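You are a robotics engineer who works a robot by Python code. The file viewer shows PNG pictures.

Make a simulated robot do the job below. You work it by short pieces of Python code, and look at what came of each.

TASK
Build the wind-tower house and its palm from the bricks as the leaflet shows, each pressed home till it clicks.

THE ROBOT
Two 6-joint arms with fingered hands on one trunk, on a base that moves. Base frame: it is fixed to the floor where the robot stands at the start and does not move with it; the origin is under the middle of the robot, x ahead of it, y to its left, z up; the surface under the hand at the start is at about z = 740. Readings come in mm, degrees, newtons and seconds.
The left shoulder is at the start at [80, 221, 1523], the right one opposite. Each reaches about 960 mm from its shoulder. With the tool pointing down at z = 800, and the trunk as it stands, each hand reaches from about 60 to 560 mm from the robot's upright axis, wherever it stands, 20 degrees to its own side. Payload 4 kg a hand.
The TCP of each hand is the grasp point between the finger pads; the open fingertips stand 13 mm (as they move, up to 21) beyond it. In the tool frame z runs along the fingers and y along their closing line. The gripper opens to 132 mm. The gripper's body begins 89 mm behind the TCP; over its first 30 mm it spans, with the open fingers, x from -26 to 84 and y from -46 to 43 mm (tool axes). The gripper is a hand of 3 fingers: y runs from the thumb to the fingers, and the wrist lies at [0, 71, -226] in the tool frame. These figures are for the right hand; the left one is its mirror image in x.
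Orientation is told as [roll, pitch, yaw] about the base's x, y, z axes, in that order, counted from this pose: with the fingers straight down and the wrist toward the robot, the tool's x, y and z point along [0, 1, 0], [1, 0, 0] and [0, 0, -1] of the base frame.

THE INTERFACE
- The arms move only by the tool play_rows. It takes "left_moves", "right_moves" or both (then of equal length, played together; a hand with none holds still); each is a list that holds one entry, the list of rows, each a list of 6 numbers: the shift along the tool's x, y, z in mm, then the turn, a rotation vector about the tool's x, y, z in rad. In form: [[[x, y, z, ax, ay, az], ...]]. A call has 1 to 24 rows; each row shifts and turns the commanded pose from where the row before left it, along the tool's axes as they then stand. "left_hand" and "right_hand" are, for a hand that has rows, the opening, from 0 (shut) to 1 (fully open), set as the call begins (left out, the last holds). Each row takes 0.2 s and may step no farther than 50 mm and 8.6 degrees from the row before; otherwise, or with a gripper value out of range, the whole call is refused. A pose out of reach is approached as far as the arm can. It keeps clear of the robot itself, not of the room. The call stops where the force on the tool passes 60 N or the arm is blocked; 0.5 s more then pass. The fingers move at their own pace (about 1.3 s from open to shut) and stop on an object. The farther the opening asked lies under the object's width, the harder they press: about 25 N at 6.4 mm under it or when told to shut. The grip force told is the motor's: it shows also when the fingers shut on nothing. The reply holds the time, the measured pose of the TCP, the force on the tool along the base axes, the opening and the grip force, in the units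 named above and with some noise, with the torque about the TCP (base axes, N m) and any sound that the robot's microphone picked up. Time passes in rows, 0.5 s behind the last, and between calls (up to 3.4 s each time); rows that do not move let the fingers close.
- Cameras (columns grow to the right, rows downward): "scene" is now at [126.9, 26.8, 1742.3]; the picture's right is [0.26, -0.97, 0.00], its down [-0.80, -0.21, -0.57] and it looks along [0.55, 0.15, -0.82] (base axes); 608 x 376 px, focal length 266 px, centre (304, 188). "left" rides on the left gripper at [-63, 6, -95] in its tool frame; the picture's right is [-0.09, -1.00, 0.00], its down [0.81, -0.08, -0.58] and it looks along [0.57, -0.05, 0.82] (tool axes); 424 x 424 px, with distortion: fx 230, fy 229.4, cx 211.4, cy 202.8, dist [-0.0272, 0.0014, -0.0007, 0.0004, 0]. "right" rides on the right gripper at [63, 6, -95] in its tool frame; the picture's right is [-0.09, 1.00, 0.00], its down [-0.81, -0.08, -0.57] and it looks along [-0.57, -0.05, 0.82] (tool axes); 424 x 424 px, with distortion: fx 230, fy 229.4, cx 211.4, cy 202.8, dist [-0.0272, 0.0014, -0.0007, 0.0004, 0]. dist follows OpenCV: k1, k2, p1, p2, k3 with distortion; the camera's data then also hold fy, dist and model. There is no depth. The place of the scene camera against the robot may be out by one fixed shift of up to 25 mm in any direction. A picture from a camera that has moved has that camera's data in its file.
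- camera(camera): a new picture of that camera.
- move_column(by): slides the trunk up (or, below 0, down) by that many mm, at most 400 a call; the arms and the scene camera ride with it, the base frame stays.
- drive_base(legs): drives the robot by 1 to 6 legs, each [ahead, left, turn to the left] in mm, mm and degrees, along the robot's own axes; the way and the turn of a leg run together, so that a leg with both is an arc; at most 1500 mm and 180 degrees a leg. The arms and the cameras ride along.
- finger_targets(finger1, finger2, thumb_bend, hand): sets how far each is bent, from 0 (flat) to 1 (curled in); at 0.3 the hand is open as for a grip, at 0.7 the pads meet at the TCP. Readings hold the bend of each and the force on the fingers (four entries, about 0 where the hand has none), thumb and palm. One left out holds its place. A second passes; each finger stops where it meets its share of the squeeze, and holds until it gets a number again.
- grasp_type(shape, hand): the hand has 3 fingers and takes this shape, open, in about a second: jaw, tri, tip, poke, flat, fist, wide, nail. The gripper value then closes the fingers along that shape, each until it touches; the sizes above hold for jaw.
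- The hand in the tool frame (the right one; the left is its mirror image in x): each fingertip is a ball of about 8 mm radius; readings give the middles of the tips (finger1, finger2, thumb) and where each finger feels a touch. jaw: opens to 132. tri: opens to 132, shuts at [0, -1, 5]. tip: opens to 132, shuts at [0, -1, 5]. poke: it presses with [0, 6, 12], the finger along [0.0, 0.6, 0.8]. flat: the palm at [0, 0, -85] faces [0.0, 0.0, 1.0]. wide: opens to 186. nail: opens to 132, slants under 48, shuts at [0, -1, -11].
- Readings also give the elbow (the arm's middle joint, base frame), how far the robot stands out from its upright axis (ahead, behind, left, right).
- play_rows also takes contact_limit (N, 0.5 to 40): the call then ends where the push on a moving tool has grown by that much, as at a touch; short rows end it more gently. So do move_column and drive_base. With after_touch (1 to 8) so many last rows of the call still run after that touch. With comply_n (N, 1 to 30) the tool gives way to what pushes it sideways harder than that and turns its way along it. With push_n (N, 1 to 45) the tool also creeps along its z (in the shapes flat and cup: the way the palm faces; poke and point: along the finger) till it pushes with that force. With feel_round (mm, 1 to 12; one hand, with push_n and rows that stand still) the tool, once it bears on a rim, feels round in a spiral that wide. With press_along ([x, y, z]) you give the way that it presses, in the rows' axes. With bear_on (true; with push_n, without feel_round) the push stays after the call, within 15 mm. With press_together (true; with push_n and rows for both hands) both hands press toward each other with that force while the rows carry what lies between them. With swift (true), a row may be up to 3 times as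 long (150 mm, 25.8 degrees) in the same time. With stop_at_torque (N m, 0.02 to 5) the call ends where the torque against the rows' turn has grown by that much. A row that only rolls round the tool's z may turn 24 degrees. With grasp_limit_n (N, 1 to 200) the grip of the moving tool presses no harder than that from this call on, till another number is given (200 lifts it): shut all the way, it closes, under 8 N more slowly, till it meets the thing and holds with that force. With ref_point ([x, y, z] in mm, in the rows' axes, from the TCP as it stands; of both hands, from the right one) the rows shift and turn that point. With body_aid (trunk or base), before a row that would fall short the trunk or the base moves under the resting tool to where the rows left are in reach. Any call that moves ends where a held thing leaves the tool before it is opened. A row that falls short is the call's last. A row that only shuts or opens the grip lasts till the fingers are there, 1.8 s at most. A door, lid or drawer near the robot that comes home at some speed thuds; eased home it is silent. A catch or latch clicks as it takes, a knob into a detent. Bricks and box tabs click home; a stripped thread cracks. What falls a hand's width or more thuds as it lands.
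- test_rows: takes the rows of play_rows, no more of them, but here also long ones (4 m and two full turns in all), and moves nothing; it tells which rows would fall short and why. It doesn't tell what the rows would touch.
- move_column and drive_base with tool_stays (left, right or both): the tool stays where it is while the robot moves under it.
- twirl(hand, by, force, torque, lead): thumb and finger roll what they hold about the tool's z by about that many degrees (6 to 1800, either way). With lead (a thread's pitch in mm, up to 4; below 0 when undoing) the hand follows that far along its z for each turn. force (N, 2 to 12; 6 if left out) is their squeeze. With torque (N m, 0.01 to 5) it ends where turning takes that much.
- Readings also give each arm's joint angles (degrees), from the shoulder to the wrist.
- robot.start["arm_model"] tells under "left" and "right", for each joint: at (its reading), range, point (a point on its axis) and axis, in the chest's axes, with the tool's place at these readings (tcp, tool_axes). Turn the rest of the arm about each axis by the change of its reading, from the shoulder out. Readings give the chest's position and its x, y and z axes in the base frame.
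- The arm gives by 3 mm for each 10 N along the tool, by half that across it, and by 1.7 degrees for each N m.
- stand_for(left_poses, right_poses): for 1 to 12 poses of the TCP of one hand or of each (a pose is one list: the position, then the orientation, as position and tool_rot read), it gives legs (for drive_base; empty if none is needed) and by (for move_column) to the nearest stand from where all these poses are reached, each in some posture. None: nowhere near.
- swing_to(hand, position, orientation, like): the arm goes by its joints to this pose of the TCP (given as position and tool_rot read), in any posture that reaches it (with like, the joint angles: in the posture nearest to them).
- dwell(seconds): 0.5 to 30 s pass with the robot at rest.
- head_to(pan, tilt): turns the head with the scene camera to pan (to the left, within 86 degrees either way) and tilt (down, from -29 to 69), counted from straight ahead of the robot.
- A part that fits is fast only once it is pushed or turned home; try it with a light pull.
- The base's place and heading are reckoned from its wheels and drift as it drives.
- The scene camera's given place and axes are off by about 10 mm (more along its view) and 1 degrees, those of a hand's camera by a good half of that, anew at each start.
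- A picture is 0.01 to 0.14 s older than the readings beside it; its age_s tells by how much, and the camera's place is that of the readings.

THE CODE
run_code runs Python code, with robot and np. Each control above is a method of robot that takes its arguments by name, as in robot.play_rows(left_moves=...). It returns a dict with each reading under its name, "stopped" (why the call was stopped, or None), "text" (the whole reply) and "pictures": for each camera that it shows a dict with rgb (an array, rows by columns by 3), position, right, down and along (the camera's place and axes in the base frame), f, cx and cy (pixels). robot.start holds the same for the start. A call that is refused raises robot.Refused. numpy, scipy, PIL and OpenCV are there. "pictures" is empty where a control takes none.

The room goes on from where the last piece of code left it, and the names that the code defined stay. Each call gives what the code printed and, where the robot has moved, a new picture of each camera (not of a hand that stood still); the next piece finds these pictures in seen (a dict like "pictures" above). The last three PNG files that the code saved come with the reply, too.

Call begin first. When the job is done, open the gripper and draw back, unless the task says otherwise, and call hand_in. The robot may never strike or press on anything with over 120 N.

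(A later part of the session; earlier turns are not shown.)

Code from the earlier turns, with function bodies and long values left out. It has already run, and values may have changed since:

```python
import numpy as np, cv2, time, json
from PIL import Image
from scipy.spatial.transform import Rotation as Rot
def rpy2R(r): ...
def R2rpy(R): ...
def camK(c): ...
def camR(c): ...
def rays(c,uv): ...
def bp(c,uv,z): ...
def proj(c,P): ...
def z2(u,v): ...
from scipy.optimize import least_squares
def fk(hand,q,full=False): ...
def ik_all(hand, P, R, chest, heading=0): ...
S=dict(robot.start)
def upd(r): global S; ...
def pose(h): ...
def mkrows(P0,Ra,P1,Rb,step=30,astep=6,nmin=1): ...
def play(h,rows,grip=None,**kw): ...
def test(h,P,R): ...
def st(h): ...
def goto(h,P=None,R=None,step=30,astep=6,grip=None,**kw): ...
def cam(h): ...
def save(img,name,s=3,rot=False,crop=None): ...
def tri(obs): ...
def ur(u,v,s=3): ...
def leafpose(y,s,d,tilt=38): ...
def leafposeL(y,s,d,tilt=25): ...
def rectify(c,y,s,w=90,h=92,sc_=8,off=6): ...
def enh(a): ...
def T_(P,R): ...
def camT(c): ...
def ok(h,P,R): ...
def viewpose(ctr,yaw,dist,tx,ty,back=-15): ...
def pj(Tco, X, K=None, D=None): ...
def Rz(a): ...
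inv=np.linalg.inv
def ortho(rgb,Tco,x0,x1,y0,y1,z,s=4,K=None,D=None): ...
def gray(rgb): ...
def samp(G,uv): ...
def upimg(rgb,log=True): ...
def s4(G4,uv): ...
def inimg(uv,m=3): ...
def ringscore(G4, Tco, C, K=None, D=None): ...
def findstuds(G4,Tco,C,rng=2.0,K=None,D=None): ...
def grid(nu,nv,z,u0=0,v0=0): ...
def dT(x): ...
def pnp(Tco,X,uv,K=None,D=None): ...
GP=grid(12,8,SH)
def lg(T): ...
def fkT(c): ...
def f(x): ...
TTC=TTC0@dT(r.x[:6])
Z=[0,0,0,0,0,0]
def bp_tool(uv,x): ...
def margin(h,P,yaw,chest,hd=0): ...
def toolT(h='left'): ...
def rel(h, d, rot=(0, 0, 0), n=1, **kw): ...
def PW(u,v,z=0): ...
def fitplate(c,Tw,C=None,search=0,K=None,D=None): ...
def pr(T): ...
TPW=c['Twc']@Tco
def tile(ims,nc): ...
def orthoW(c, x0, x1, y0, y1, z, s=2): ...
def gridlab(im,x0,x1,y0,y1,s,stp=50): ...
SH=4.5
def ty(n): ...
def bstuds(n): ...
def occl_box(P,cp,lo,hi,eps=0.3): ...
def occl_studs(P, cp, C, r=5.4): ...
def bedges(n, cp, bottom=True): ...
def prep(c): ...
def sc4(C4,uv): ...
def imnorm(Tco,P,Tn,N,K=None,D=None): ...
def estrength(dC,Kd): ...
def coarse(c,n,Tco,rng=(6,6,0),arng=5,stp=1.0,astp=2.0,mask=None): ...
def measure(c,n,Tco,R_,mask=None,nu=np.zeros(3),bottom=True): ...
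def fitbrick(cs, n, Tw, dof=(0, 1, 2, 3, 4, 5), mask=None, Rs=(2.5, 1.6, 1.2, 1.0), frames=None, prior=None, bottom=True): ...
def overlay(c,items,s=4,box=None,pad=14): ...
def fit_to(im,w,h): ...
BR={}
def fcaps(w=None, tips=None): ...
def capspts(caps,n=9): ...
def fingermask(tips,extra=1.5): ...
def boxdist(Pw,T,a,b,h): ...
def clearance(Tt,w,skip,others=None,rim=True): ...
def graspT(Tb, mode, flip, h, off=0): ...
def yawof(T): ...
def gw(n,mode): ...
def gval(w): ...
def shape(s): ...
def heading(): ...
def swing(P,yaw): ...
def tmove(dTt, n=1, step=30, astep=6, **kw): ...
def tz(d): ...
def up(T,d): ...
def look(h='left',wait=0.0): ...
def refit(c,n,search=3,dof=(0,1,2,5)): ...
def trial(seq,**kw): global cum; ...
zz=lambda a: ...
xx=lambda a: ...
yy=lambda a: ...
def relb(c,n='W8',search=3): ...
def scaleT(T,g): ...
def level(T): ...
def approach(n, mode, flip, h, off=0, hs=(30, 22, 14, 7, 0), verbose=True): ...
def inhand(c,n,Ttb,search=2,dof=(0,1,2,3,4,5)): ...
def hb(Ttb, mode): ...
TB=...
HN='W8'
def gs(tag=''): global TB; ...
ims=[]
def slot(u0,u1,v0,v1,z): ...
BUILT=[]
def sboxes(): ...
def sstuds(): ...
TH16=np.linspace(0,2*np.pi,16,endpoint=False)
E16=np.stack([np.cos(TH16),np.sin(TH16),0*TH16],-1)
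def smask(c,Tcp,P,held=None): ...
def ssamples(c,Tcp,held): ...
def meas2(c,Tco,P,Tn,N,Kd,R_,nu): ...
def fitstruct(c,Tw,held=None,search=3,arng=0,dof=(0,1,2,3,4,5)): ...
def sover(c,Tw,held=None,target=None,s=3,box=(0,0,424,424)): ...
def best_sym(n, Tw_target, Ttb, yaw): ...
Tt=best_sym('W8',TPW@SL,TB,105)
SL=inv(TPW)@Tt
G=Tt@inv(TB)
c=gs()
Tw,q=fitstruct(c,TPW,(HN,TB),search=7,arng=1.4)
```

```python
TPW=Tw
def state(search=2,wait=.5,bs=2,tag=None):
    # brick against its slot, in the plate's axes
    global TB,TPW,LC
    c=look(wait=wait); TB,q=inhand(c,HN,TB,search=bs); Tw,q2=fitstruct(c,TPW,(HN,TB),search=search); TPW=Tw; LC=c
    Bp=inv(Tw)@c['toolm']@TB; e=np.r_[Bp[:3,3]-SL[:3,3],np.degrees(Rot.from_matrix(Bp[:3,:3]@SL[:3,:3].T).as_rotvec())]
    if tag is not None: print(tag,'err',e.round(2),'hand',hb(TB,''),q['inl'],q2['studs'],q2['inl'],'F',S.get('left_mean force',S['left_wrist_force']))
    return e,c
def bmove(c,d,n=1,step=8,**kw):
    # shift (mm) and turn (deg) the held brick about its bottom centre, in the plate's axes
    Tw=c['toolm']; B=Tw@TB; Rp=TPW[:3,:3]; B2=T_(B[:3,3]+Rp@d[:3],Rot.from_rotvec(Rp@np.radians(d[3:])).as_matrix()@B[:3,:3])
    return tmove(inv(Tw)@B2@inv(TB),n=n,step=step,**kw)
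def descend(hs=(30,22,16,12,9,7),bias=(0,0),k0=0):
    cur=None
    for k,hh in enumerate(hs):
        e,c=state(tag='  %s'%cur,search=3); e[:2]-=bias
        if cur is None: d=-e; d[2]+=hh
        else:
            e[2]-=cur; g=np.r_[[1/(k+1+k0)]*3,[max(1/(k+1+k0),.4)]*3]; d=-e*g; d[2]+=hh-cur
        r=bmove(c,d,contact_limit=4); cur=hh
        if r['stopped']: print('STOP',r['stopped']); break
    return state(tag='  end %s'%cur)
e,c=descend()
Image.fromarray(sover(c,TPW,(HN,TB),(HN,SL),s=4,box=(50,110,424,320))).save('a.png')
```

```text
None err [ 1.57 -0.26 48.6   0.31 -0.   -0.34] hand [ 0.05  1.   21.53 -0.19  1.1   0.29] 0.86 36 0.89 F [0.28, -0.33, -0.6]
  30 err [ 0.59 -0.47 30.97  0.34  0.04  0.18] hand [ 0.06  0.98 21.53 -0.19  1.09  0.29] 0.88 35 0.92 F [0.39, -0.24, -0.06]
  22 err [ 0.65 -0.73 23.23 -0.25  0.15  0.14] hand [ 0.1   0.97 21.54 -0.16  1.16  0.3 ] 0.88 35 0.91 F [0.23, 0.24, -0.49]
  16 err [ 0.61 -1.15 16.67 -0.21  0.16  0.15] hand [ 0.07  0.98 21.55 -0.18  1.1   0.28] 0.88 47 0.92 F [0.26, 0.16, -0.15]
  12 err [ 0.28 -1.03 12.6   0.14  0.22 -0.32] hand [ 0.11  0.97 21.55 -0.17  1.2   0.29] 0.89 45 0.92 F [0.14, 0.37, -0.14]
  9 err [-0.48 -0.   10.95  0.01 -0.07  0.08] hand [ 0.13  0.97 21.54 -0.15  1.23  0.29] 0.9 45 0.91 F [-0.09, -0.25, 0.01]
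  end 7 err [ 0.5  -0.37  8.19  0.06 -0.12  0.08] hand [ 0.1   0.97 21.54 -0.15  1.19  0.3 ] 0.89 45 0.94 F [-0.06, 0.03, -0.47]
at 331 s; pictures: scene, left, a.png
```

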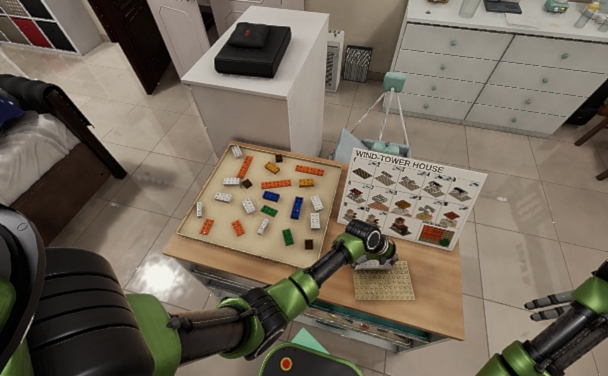

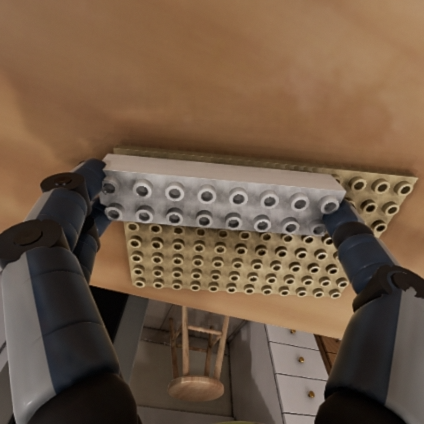

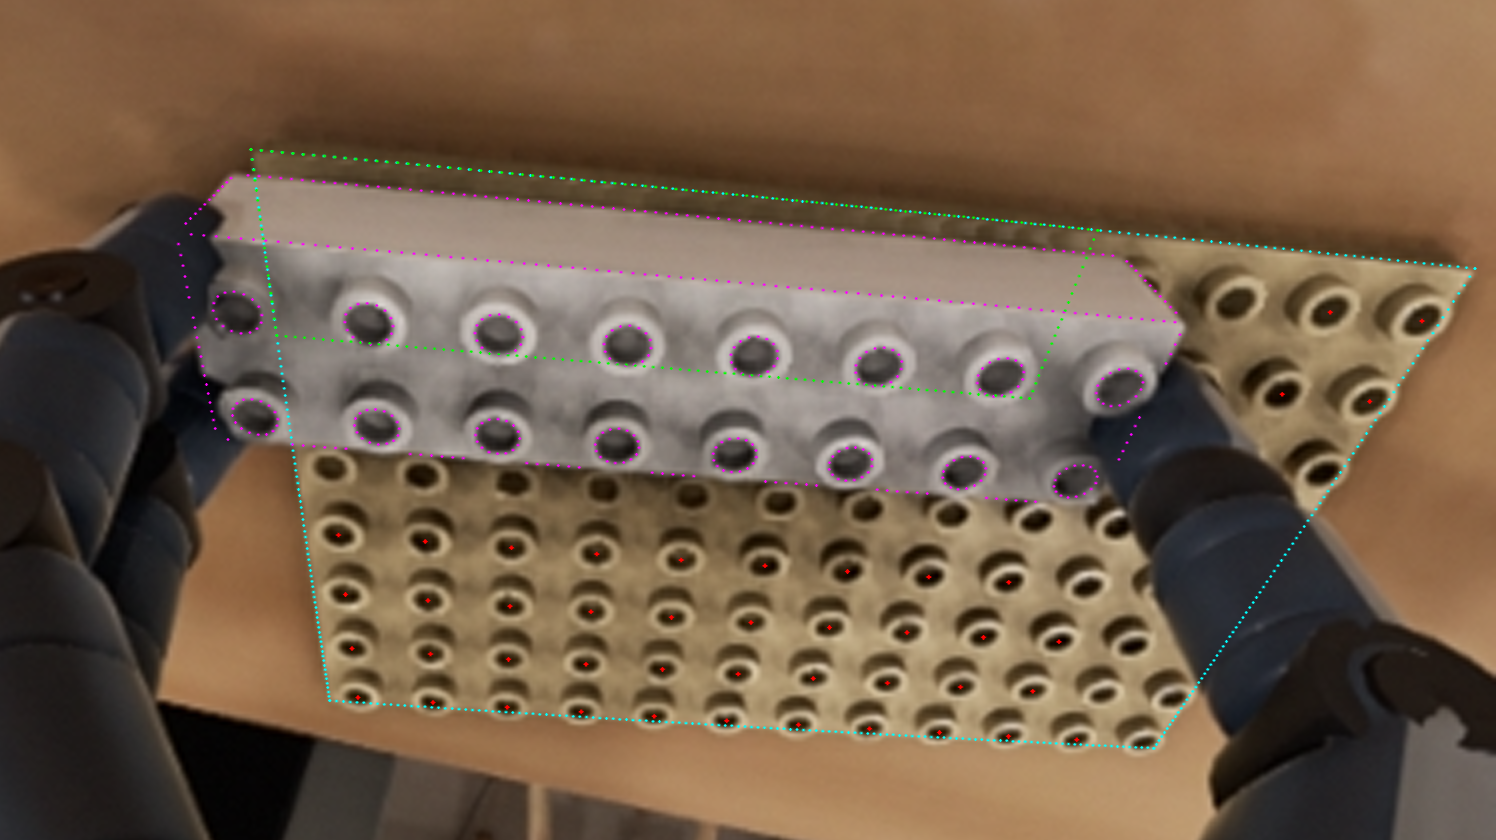

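```python
def snd(r):
    return [l for l in r['text'].split('\n') if not l.startswith(('left_','right_','time_s','trunk','robot x','stands out','chest','head pan'))]
r=bmove(c,np.array([-.15,.1,-9,0,0,0]),n=12,contact_limit=3); print(snd(r),S['left_wrist_force'])
e,c=state(tag='touch'); print(pr(TPW))
```

```text
["left joints allow a turn about the tool's z of: [110.0, -30.0]", "stopped in row 11 (left hand): the force on the tool changed by as much as was asked; the commanded pose now lies on the row's line, as far along as the tool got"] [-0.9, 0.1, 1.6]
touch err [-0.84  0.36  4.17 -0.27 -0.08  0.06] hand [ 0.21  0.9  21.43 -0.11  1.51  0.29] 0.9 43 0.91 F [0.43, 0.17, 0.14]
[599.53 -55.07 745.53  -0.09  -0.09 -74.22]
at 334 s; pictures: scene, left
```

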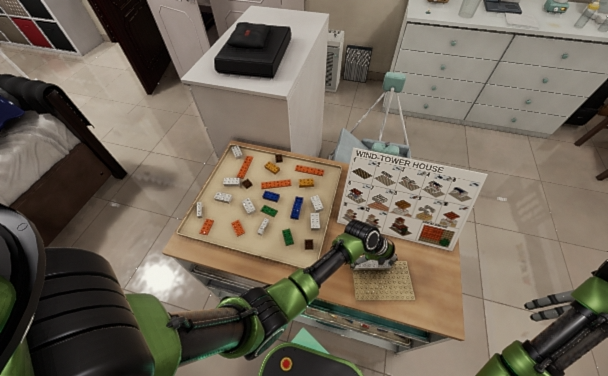

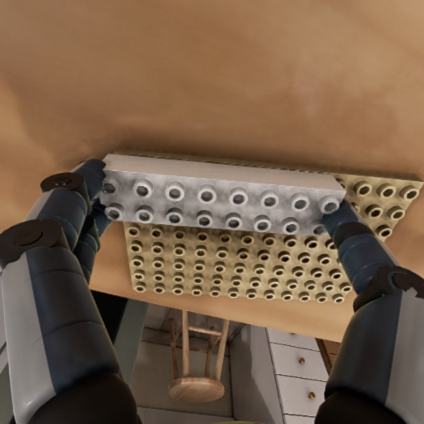

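```python
r=play('left',[Z]*8,push_n=8); print(snd(r),S['left_wrist_force'],S['left_ft_torque'])
e,c=state(tag='8N',bs=2); print(pr(TPW))
```

```text
["left joints allow a turn about the tool's z of: [110.0, -30.0]"] [-3.3, 0.8, 8.1] [0.09, 0.06, -0.02]
8N err [ 0.    0.76  3.82 -1.17 -0.06  0.04] hand [ 0.57  1.05 21.01 -0.13  2.36  0.33] 0.88 43 0.91 F [-2.77, 1.13, 7.82]
[599.76 -55.54 745.92  -0.04  -0.08 -74.22]
at 336 s; pictures: scene
```

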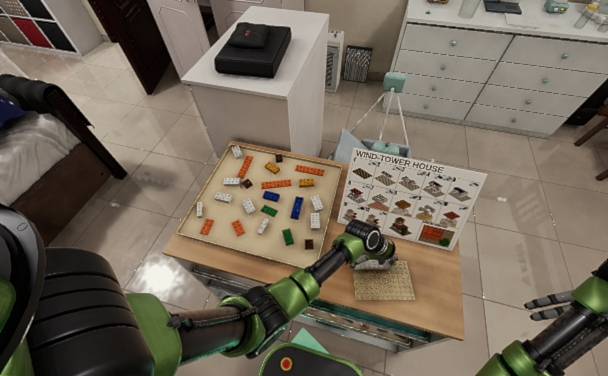

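```python
def prow(d,n=1):
    # rows for a shift in the plate's axes
    R=pose('left')[1]; v=R.T@TPW[:3,:3]@np.array(d[:3],float)/n; w=R.T@TPW[:3,:3]@np.radians(d[3:] if len(d)>3 else [0,0,0])/n
    return [[float(x) for x in np.r_[v,w]]]*n
def Fp(): return (TPW[:3,:3].T@np.array(S.get('left_mean force',S['left_wrist_force']))).round(1)
r=play('left',prow([-.4,-1.2,0],3)+[Z]*5,push_n=6); print(snd(r),S['left_wrist_force'],S['left_ft_torque'])
e,c=state(tag='6N',bs=2); print(pr(TPW),Fp())
```

```text
["left joints allow a turn about the tool's z of: [110.0, -30.0]"] [1.9, 0.1, 5.2] [0.1, 0.06, -0.04]
6N err [-0.05  0.58  3.86 -1.17 -0.11  0.05] hand [ 0.42  0.89 21.13 -0.09  2.49  0.28] 0.88 43 0.91 F [1.99, 0.24, 5.19]
[599.71 -55.32 745.68  -0.01  -0.09 -74.24] [0.3 2.  5.2]
at 339 s; pictures: scene
```

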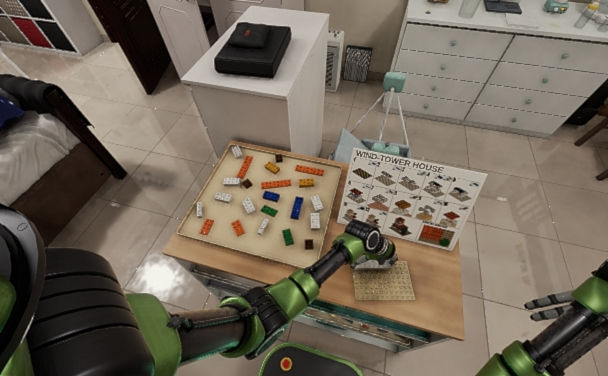

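```python
r=play('left',[Z]*10,push_n=20); print(snd(r),S['left_wrist_force'],S['left_ft_torque'])
e,c=state(tag='20N',bs=2); print(pr(TPW),Fp(),S['left_fingertips'])
```

```text
["left joints allow a turn about the tool's z of: [100.0, -30.0]"] [-1.8, 1.0, 18.6] [0.11, 0.06, -0.03]
20N err [-0.03  0.61  3.85 -1.17 -0.19  0.07] hand [ 0.56  2.12 20.05 -0.16  2.61  0.3 ] 0.88 43 0.92 F [-1.21, 1.22, 19.3]
[599.49 -55.86 746.27  -0.02  -0.06 -74.19] [-1.5 -0.8 19.3] [[-12.0, 66.8, 3.8], [12.3, 67.7, 3.5], [-0.2, -63.8, 4.7]]
at 341 s; pictures: scene
```

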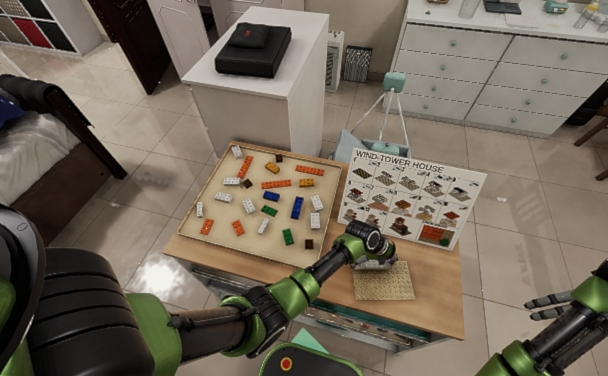

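```python
r=play('left',[Z]*10,push_n=35); print(snd(r),S['left_wrist_force'],S['left_ft_torque'])
e,c=state(tag='35N',bs=3); print(pr(TPW),Fp(),S['left_fingertips'])
Image.fromarray(sover(c,TPW,(HN,TB),(HN,SL),s=4,box=(50,110,424,320))).save('a.png')
```

```text
["left joints allow a turn about the tool's z of: [90.0, -30.0]"] [-4.8, 2.0, 32.4] [0.11, 0.0, -0.01]
35N err [ 4.1  -2.76 -2.8   0.21 -4.44  2.14] hand [ 4.95 -0.66 18.09  3.8   1.48 -1.82] 0.35 44 0.91 F [-4.53, 2.14, 32.56]
[599.93 -56.62 745.76   0.02  -0.1  -74.12] [-3.2 -3.8 32.6] [[-11.9, 69.3, 4.0], [11.8, 69.0, 4.0], [0.6, -62.9, 4.2]]
at 344 s; pictures: scene, left, a.png
```

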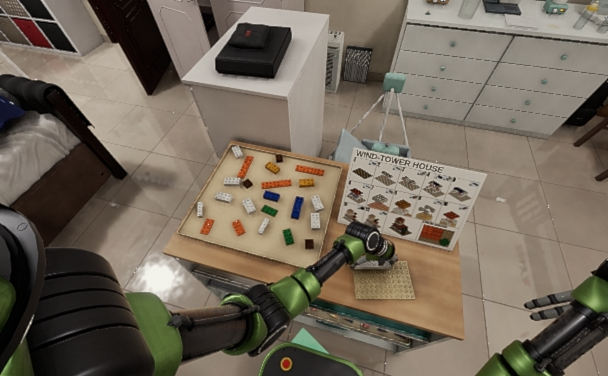

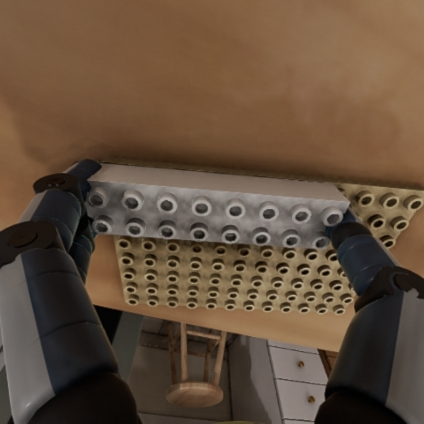

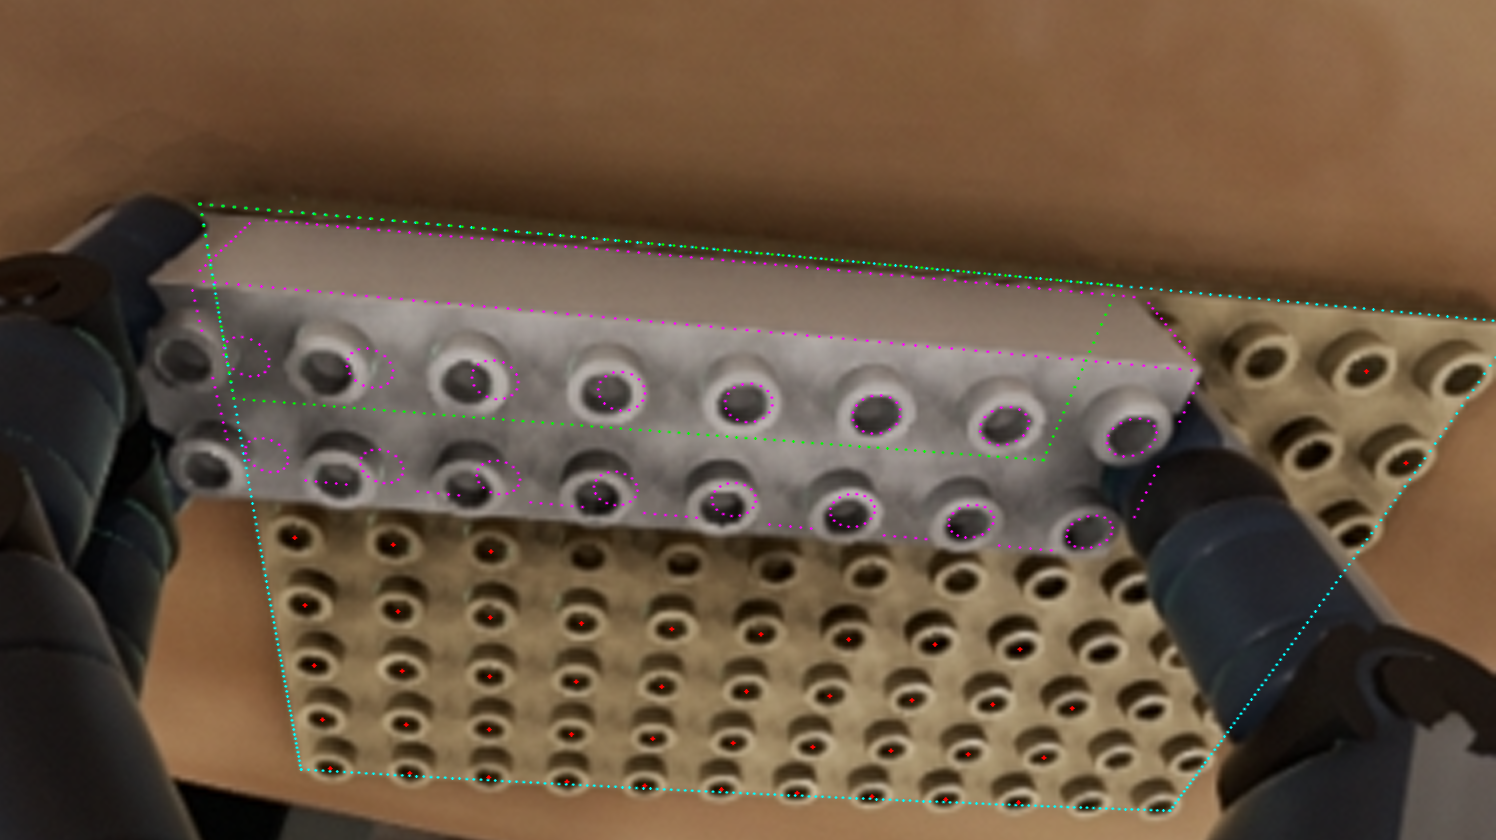

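```python
def state(search=2,wait=.5,bs=2,tag=None,near=None):
    global TB,TPW,LC,LE
    c=look(wait=wait); T1,q=inhand(c,HN,TB,search=bs)
    Tw,q2=fitstruct(c,TPW,(HN,TB),search=search)
    if q['inl']<.72 or near is not None:
        for z in ((4,2,0) if near is None else near):
            T2,qq=inhand(c,HN,inv(c['toolm'])@Tw@tz(z)@SL,search=1)
            if qq['inl']>q['inl']: T1,q=T2,qq
        Tw,q2=fitstruct(c,Tw,(HN,T1),search=0)
    TB=T1; TPW=Tw; LC=c
    Bp=inv(Tw)@c['toolm']@TB; e=np.r_[Bp[:3,3]-SL[:3,3],np.degrees(Rot.from_matrix(Bp[:3,:3]@SL[:3,:3].T).as_rotvec())]; LE=e
    if tag is not None: print(tag,'err',e.round(2),'hand',hb(TB,''),q['inl'],q2['studs'],q2['inl'],'Fp',Fp())
    return e,c
e,c=state(tag='35N'); 
r=play('left',[Z]*10,push_n=3); print(snd(r),S['left_wrist_force'],S['left_ft_torque'])
e,c=state(tag='3N'); print(S['left_fingertips'],S.get('left_touch'),S['left_finger forces'])
Image.fromarray(np.vstack([sover(c,TPW,(HN,TB),(HN,SL),s=4,box=(50,130,424,280)),cv2.resize(c['rgb'][130:280,50:424],None,fx=4,fy=4,interpolation=cv2.INTER_CUBIC)])).save('a.png')
```

```text
35N err [ 0.01  0.57  3.81 -1.33 -0.15  0.07] hand [ 1.38  3.34 11.51 -0.48  3.01  0.31] 0.9 44 0.9 Fp [-3.4 -3.7 32.2]
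["left joints allow a turn about the tool's z of: [100.0, -30.0]"] [1.3, -1.0, 4.1] [-0.02, -0.02, 0.04]
3N err [-0.41  0.46  3.88 -1.34 -0.17  0.08] hand [ 1.16  2.93 12.77 -0.21  2.69  0.29] 0.89 42 0.9 Fp [1.  0.6 3. ]
[[-11.9, 69.3, 4.0], [11.8, 69.0, 4.0], [0.1, -64.1, 2.8]] [[-12.4, 66.5, 4.3], [11.6, 67.5, 3.2], [0.5, -60.6, -2.3]] [13.9, 13.5, 0.1, 0.0, 28.5, 0.1]
at 347 s; pictures: scene, a.png
```

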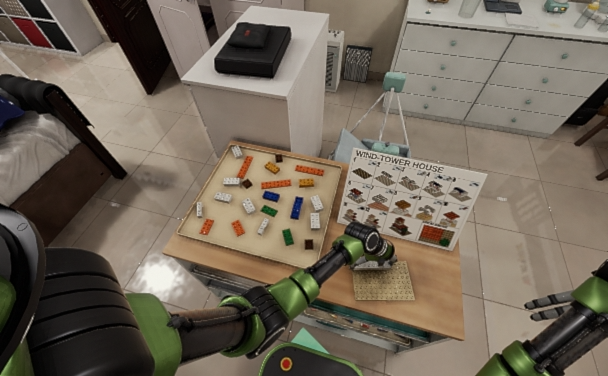

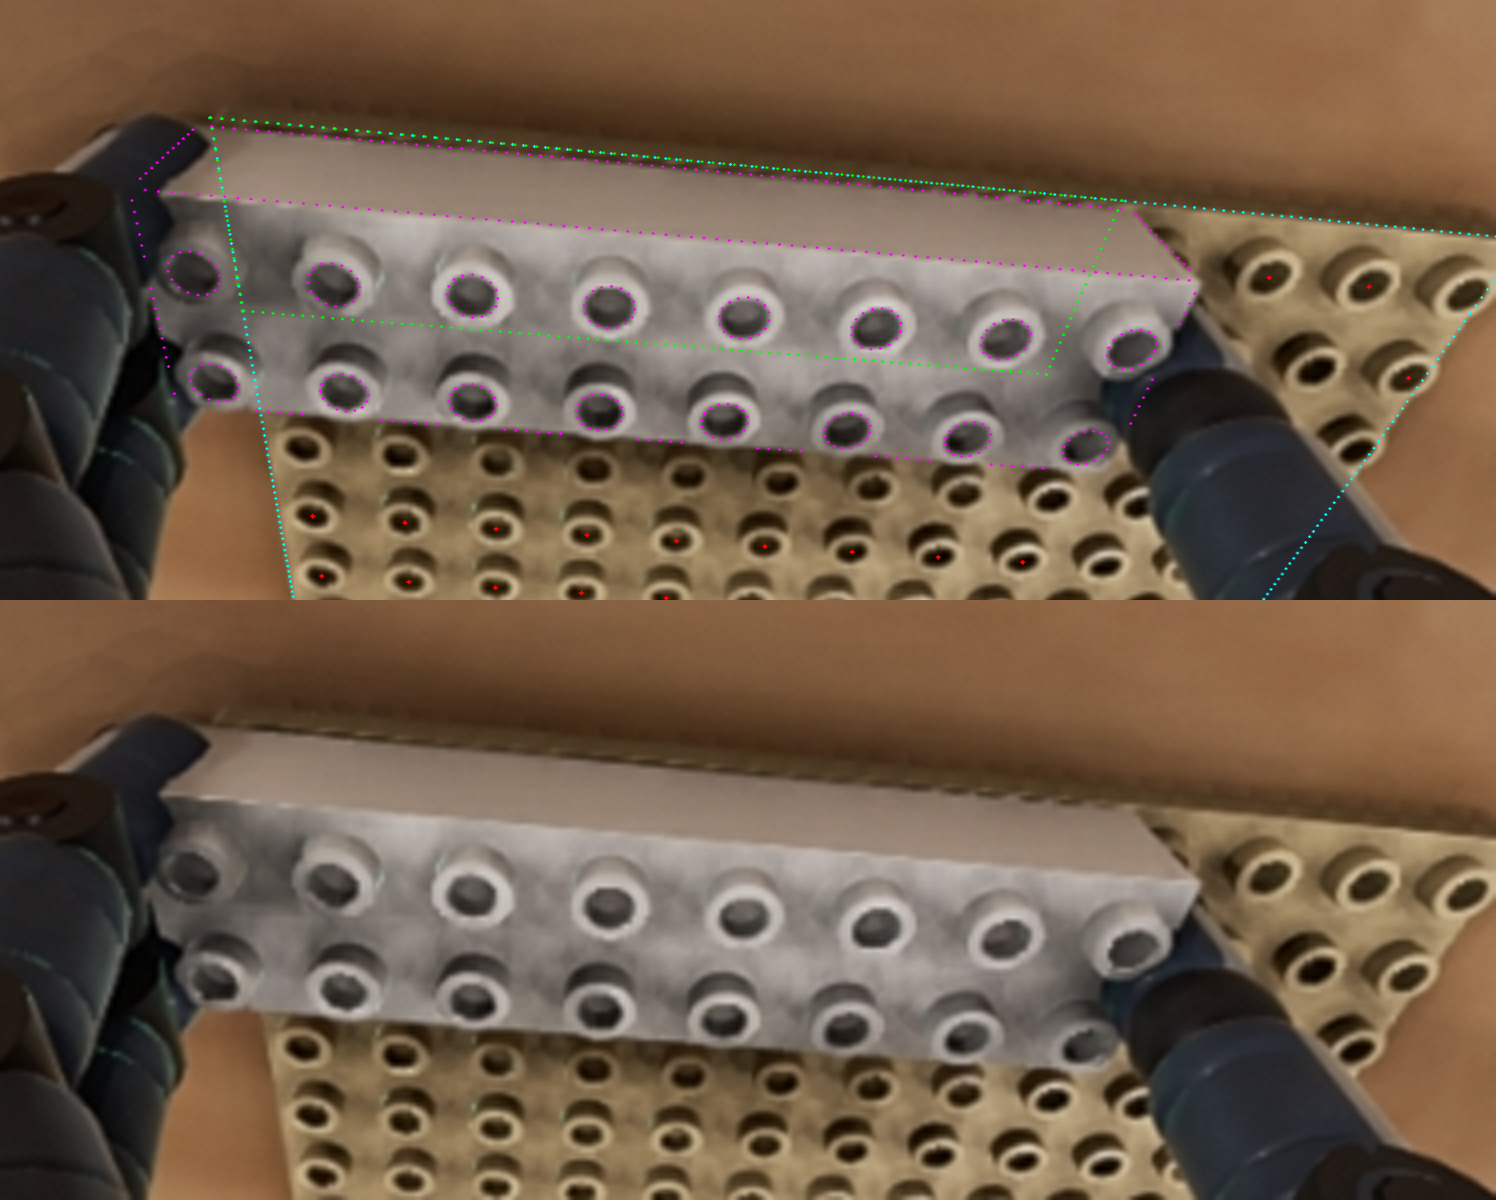

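```python
t0=S['time_s']; r=play('left',[Z]*4,push_n=20,feel_round=2); print(snd(r),S['left_wrist_force'],S['left_ft_torque'],S['time_s']-t0)
e,c=state(tag='feel',search=4,near=(4,2,0)); print(pr(TPW))
Image.fromarray(np.vstack([sover(c,TPW,(HN,TB),(HN,SL),s=4,box=(50,130,424,280)),cv2.resize(c['rgb'][130:280,50:424],None,fx=4,fy=4,interpolation=cv2.INTER_CUBIC)])).save('a.png')
```

```text
["left joints allow a turn about the tool's z of: [100.0, -30.0]", 'the left tool went since the first touch: [0.3, -1.6, -0.9]'] [0.2, -2.1, 7.8] [0.27, 0.06, -0.07] 16.69999999999999
feel err [ 0.24 -0.59  3.15 -1.7  -0.52  0.08] hand [ 1.12  2.91 12.35 -0.33  2.31  0.35] 0.89 42 0.9 Fp [ 2.5 -0.4  7.8]
[599.85 -55.73 745.68   0.02  -0.08 -74.26]
at 364 s; pictures: scene, a.png
```

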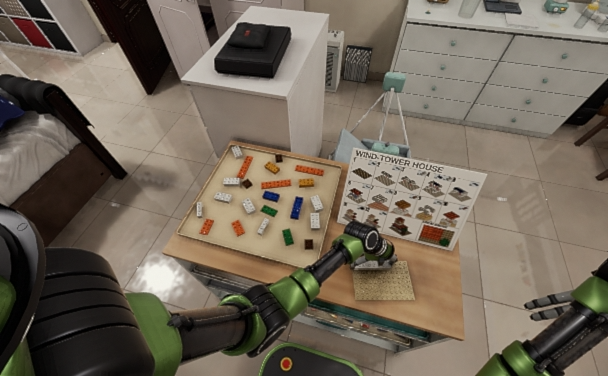

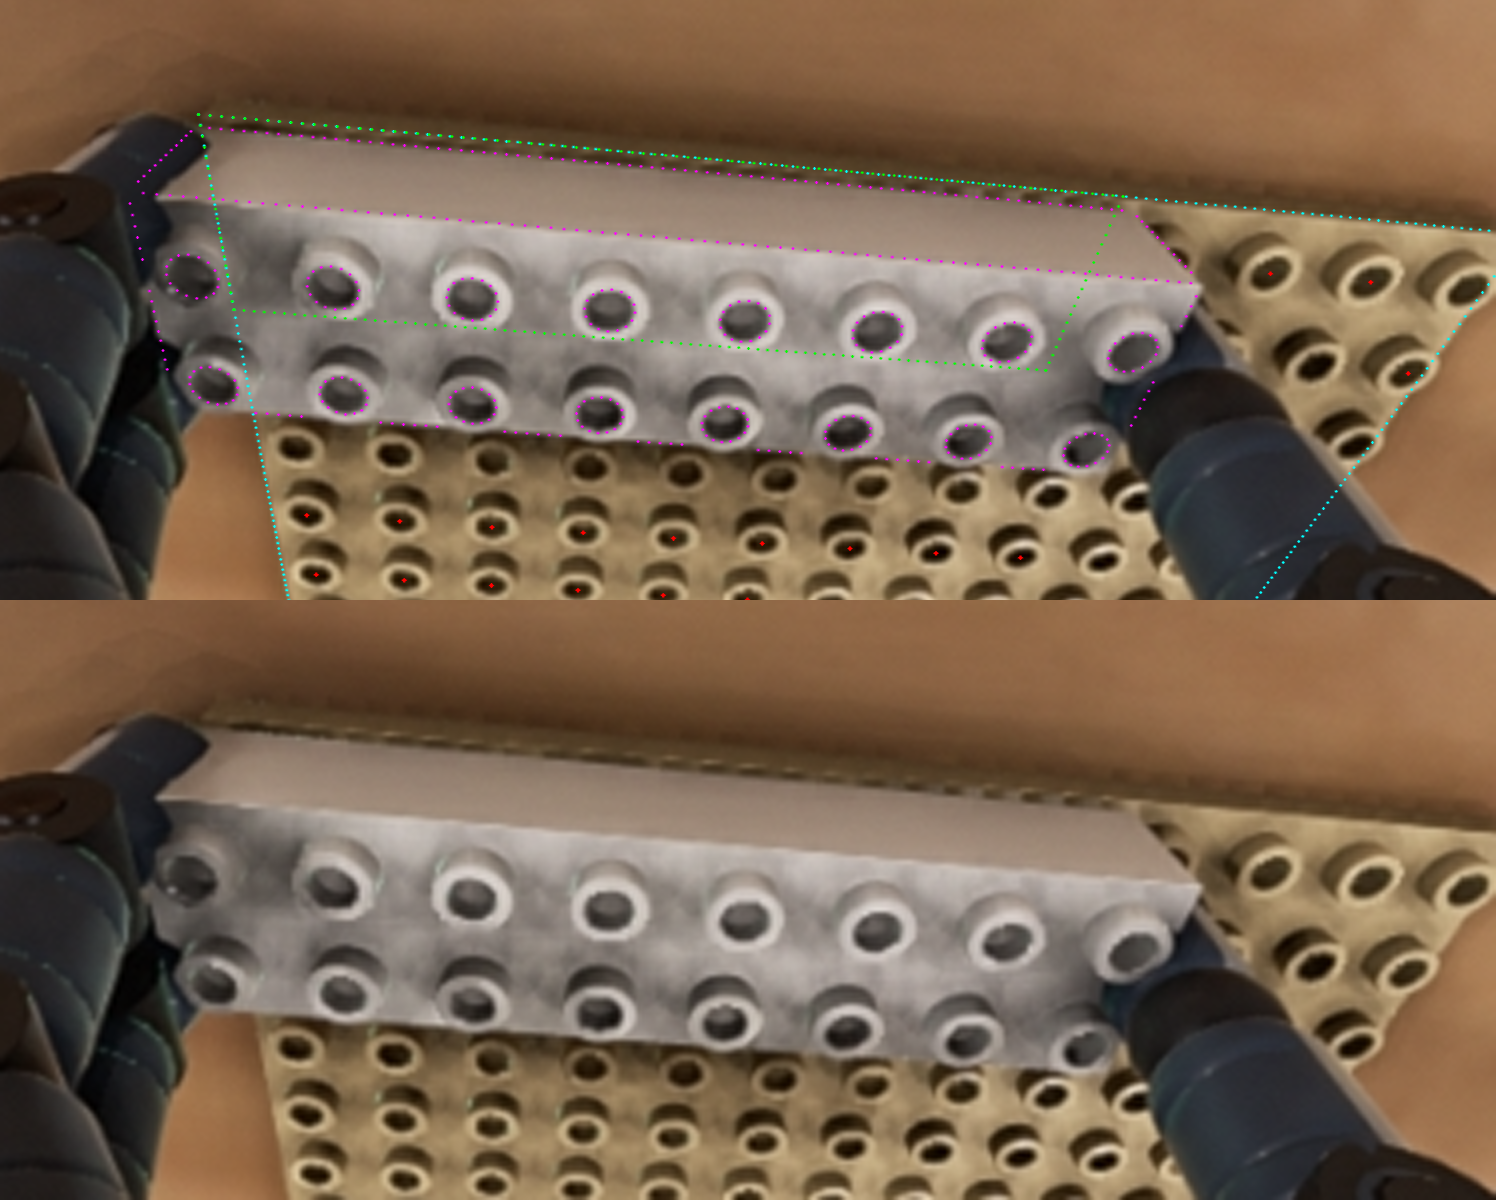

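```python
def press(f,n=10,tag=None,**kw):
    r=play('left',[Z]*n,push_n=f,**kw); s=[l for l in snd(r) if 'joints allow' not in l]; print('press',f,s,S['left_wrist_force'],S['left_ft_torque'])
    return state(tag=tag or '  %sN'%f,search=3,near=(4,2,0))
def show(c=None,box=(50,120,424,290),name='a.png'):
    c=LC if c is None else c
    Image.fromarray(np.vstack([sover(c,TPW,(HN,TB),(HN,SL),s=4,box=box),cv2.resize(c['rgb'][box[1]:box[3],box[0]:box[2]],None,fx=4,fy=4,interpolation=cv2.INTER_CUBIC)])).save(name)
press(16); press(28); show()
```

```text
press 16 [] [-2.6, -0.1, 16.0] [0.27, 0.04, -0.03]
  16N err [ 0.19 -0.58  3.15 -1.64 -0.52  0.13] hand [ 1.22  3.06 12.   -0.38  2.27  0.34] 0.9 42 0.9 Fp [ 0.1 -2.7 15.2]
press 28 [] [-4.5, 1.7, 27.5] [0.2, 0.09, -0.04]
  28N err [ 0.22 -0.57  3.05 -1.95 -0.61  0.1 ] hand [ 1.38  3.25 11.58 -0.57  2.72  0.35] 0.9 42 0.9 Fp [-3.1 -3.7 27.4]
at 370 s; pictures: scene, a.png
```

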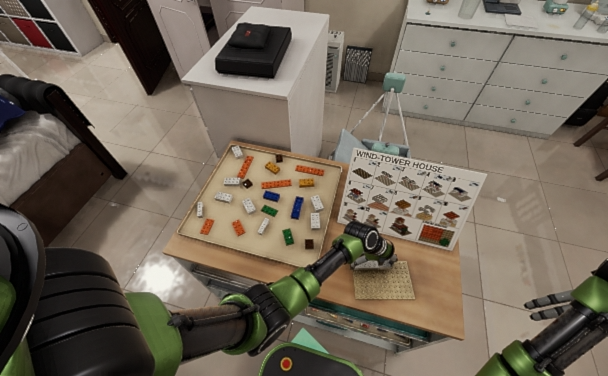

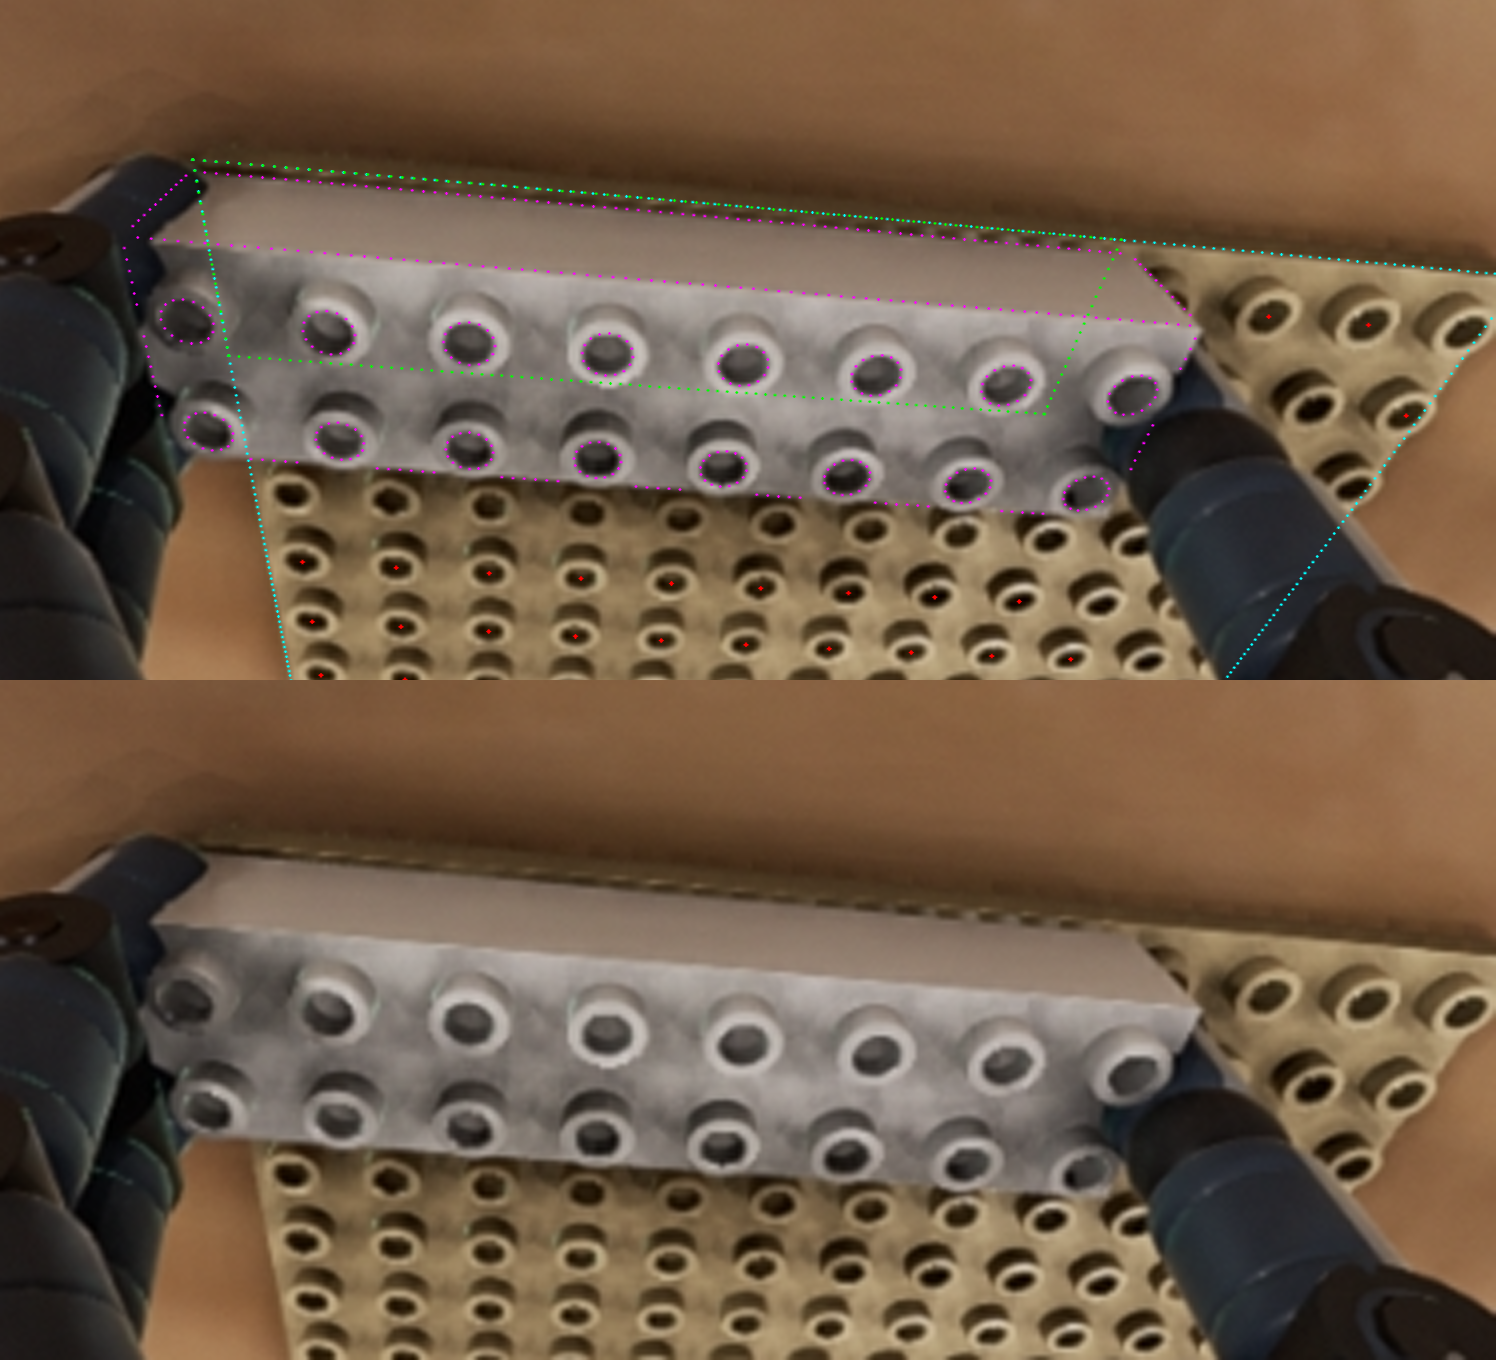

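```python
press(2)
play('left',[Z]*4,grip=gval(145)); tmove(tz(-45),step=10)
def check(n=None,Sl=None,c=None,tag='check',zs=(4,2,0),search=3):
    # pose of a released brick against its slot
    global TPW
    n=n or HN; Sl=SL if Sl is None else Sl; c=c or look(wait=.5)
    Tw,q2=fitstruct(c,TPW,(n,inv(c['toolm'])@TPW@tz(2)@Sl),search=search); best=None
    def m(Tco,P):
        Tpo=inv(Tw)@c['Twc']@Tco; Pp=P@Tpo[:3,:3].T+Tpo[:3,3]; cp=(inv(Tw)@c['Twc'])[:3,3]; o=c['fm'](Tco,P)
        for (nn,_),(lo,hi) in zip(BUILT,sboxes()):
            if nn!=n: o|=occl_box(Pp,cp,lo-[.5,.5,0],hi+[.5,.5,0],0)&(Pp[:,2]<hi[2]-.3)|occl_box(Pp,cp,lo+[2.5,2.5,0],hi+[-2.5,-2.5,SH],0)
        return o
    for z in zs:
        T,q=fitbrick(c,n,Tw@tz(z)@Sl,mask=m)
        if best is None or q['inl']>best[1]['inl']: best=(T,q)
    Bp=inv(Tw)@best[0]; e=np.r_[Bp[:3,3]-Sl[:3,3],np.degrees(Rot.from_matrix(Bp[:3,:3]@Sl[:3,:3].T).as_rotvec())]; TPW=Tw
    print(tag,n,e.round(2),best[1]['inl'],best[1]['N'],q2['studs'],q2['inl']); c['Bw']=best[0]; c['Tpw']=Tw; return e,c
e,c1=check()
P,R=pose('left'); goto('left',PW(64,85,75),[0,0,106]); e,c2=check()
goto('left',PW(64,112,70),[0,0,150]); e,c3=check()
Image.fromarray(tile([cv2.resize(c['rgb'][20:280,40:400],None,fx=2,fy=2,interpolation=cv2.INTER_CUBIC) for c in (c1,c2,c3)],2)).save('a.png')
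```

```text
press 2 [] [-0.5, -0.2, 1.8] [0.15, 0.07, 0.04]
  2N err [ 0.23 -0.56  3.09 -1.97 -0.69  0.1 ] hand [ 1.15  3.04 12.49 -0.22  2.45  0.3 ] 0.9 42 0.91 Fp [-0.2 -0.9  2. ]
check W8 [ 0.11 -0.47  3.22 -2.   -0.45 -0.01] 0.91 802 67 0.91
check W8 [ 0.11 -0.26  3.19 -1.5  -0.52  0.  ] 0.92 826 69 0.9
check W8 [ 0.13 -0.26  3.19 -1.57 -0.6   0.07] 0.93 816 66 0.89
at 380 s; pictures: scene, left, a.png
```

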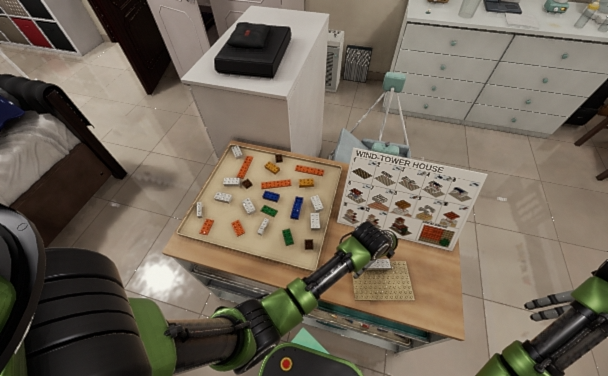

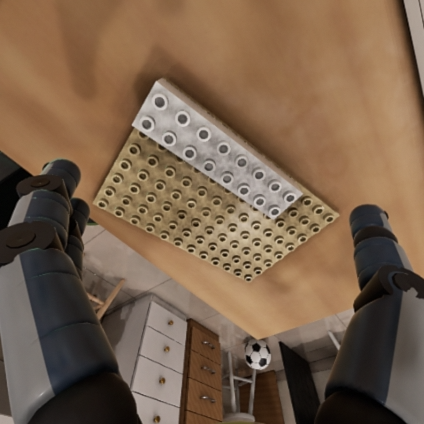

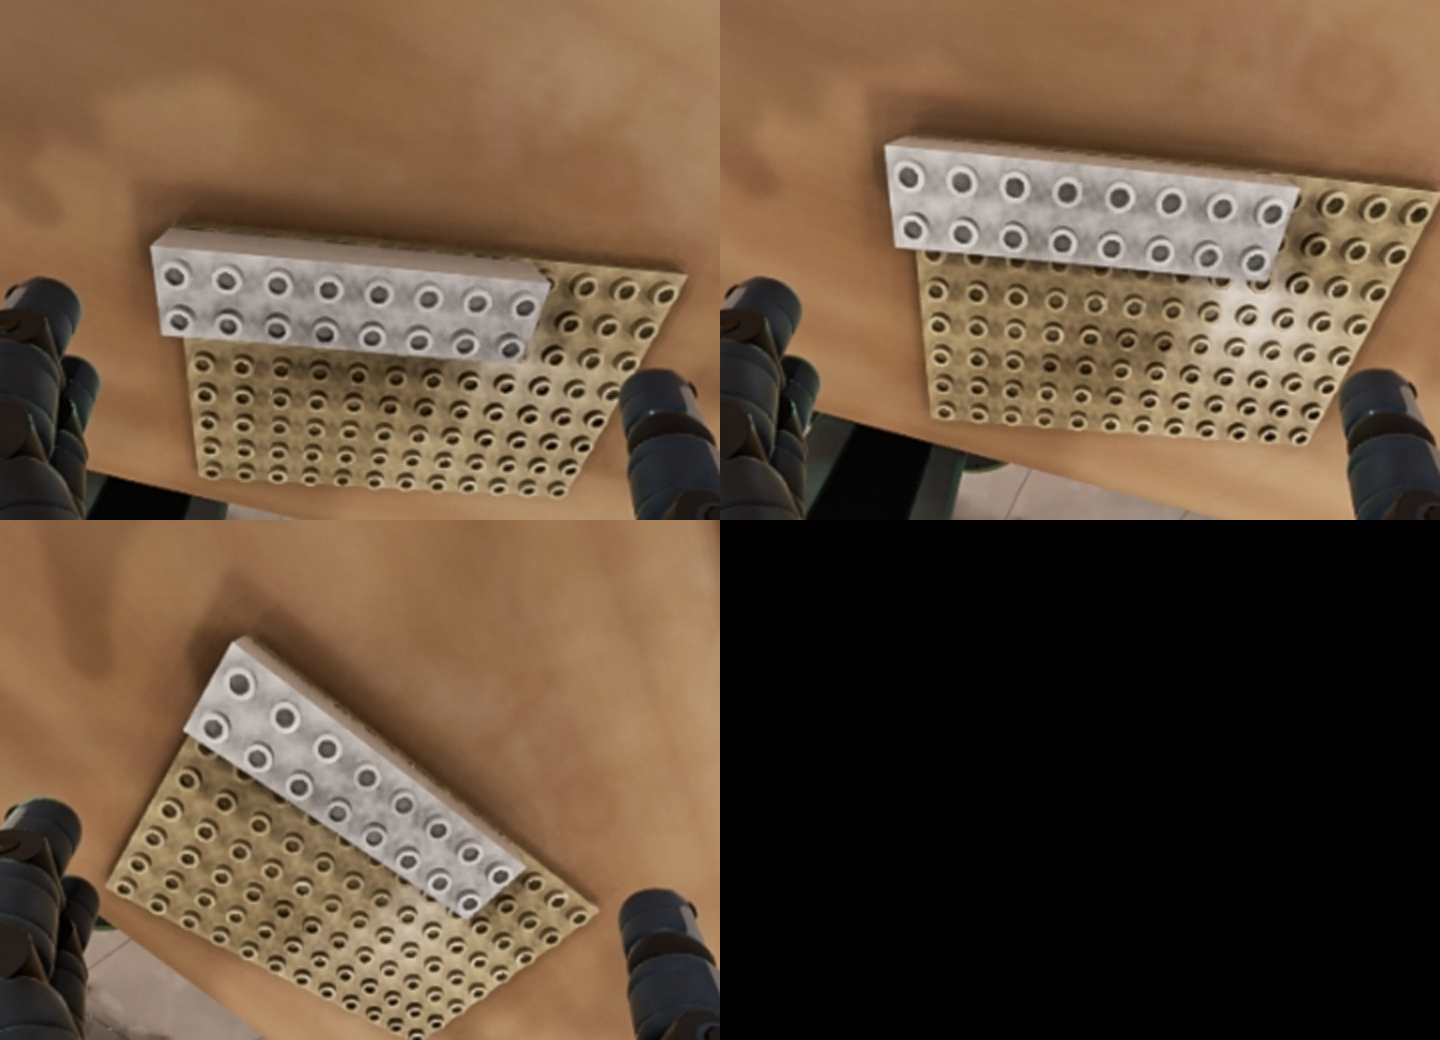

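```python
YB=lambda: np.degrees(np.arctan2(TPW[1,0],TPW[0,0]))+180
def to_plate(u,v,z,yaw,**kw):
    return goto('left',(level(TPW)@[u,v,z,1])[:3],[0,0,yaw],**kw)
def tipstat(): 
    c=LC; return (inv(c['Tpw'])@c['toolm'])[:3,3].round(1)
def psnd(r): return [l for l in snd(r) if 'joints allow' not in l]
shape('jaw'); to_plate(80,112,70,YB()); play('left',[Z]*8,grip=0)
to_plate(80,112,42,YB()); e,c=check(); LC=c; print(tipstat(),S['left_fingertips'])
d=np.array([82,112,0])-tipstat(); d[2]=-20
r=play('left',prow(d,14),contact_limit=3); print(psnd(r)); e,c=check(); LC=c; print(tipstat(),S.get('left_touch'))
for f in (15,30):
    r=play('left',[Z]*10,push_n=f); print(f,psnd(r),S['left_wrist_force'],S['left_ft_torque']); e,c=check(); LC=c; print(tipstat(),S['left_fingertips'],S.get('left_touch'))
save(c['rgb'],'a.png',3,crop=(50,100,400,330))
```

```text
check W8 [ 0.21 -0.39  3.25 -2.11 -0.39 -0.09] 0.85 542 22 0.9
[ 80.9 110.5  42.1] [[-11.7, 3.4, 2.8], [12.4, 2.6, 2.6], [0.5, 0.6, -0.2]]
["stopped in row 6 (left hand): the force on the tool changed by as much as was asked; the commanded pose now lies on the row's line, as far along as the tool got"]
check W8 [ 0.18 -0.48  3.23 -2.21 -0.41 -0.07] 0.85 460 21 0.9
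[ 81.4 111.6  37.6] [[-12.2, 66.7, 4.1], [10.8, 67.3, 3.9], [0.3, -60.8, -2.8]]
15 [] [-2.9, -0.9, 15.4] [0.02, 0.02, 0.01]
check W8 [ 0.28 -0.43  3.13 -2.07 -0.07 -0.1 ] 0.82 471 21 0.91
[ 83.5 112.5  36.9] [[-10.8, 3.3, 3.5], [11.9, 2.2, 3.5], [0.3, 0.5, 1.3]] [[-12.2, 66.7, 4.1], [10.8, 67.3, 3.9], [0.3, -60.8, -2.8]]
30 [] [-5.2, 0.7, 28.6] [0.1, 0.13, 0.06]
check W8 [ 0.17 -0.51  2.97 -2.42  0.19 -0.04] 0.82 467 22 0.91
[ 83.7 112.6  36.5] [[-10.8, 3.3, 3.5], [11.7, 2.7, 3.0], [0.3, 0.5, 1.3]] [[-12.2, 66.7, 4.1], [10.8, 67.3, 3.9], [0.3, -60.8, -2.8]]
at 397 s; pictures: scene, left, a.png
```

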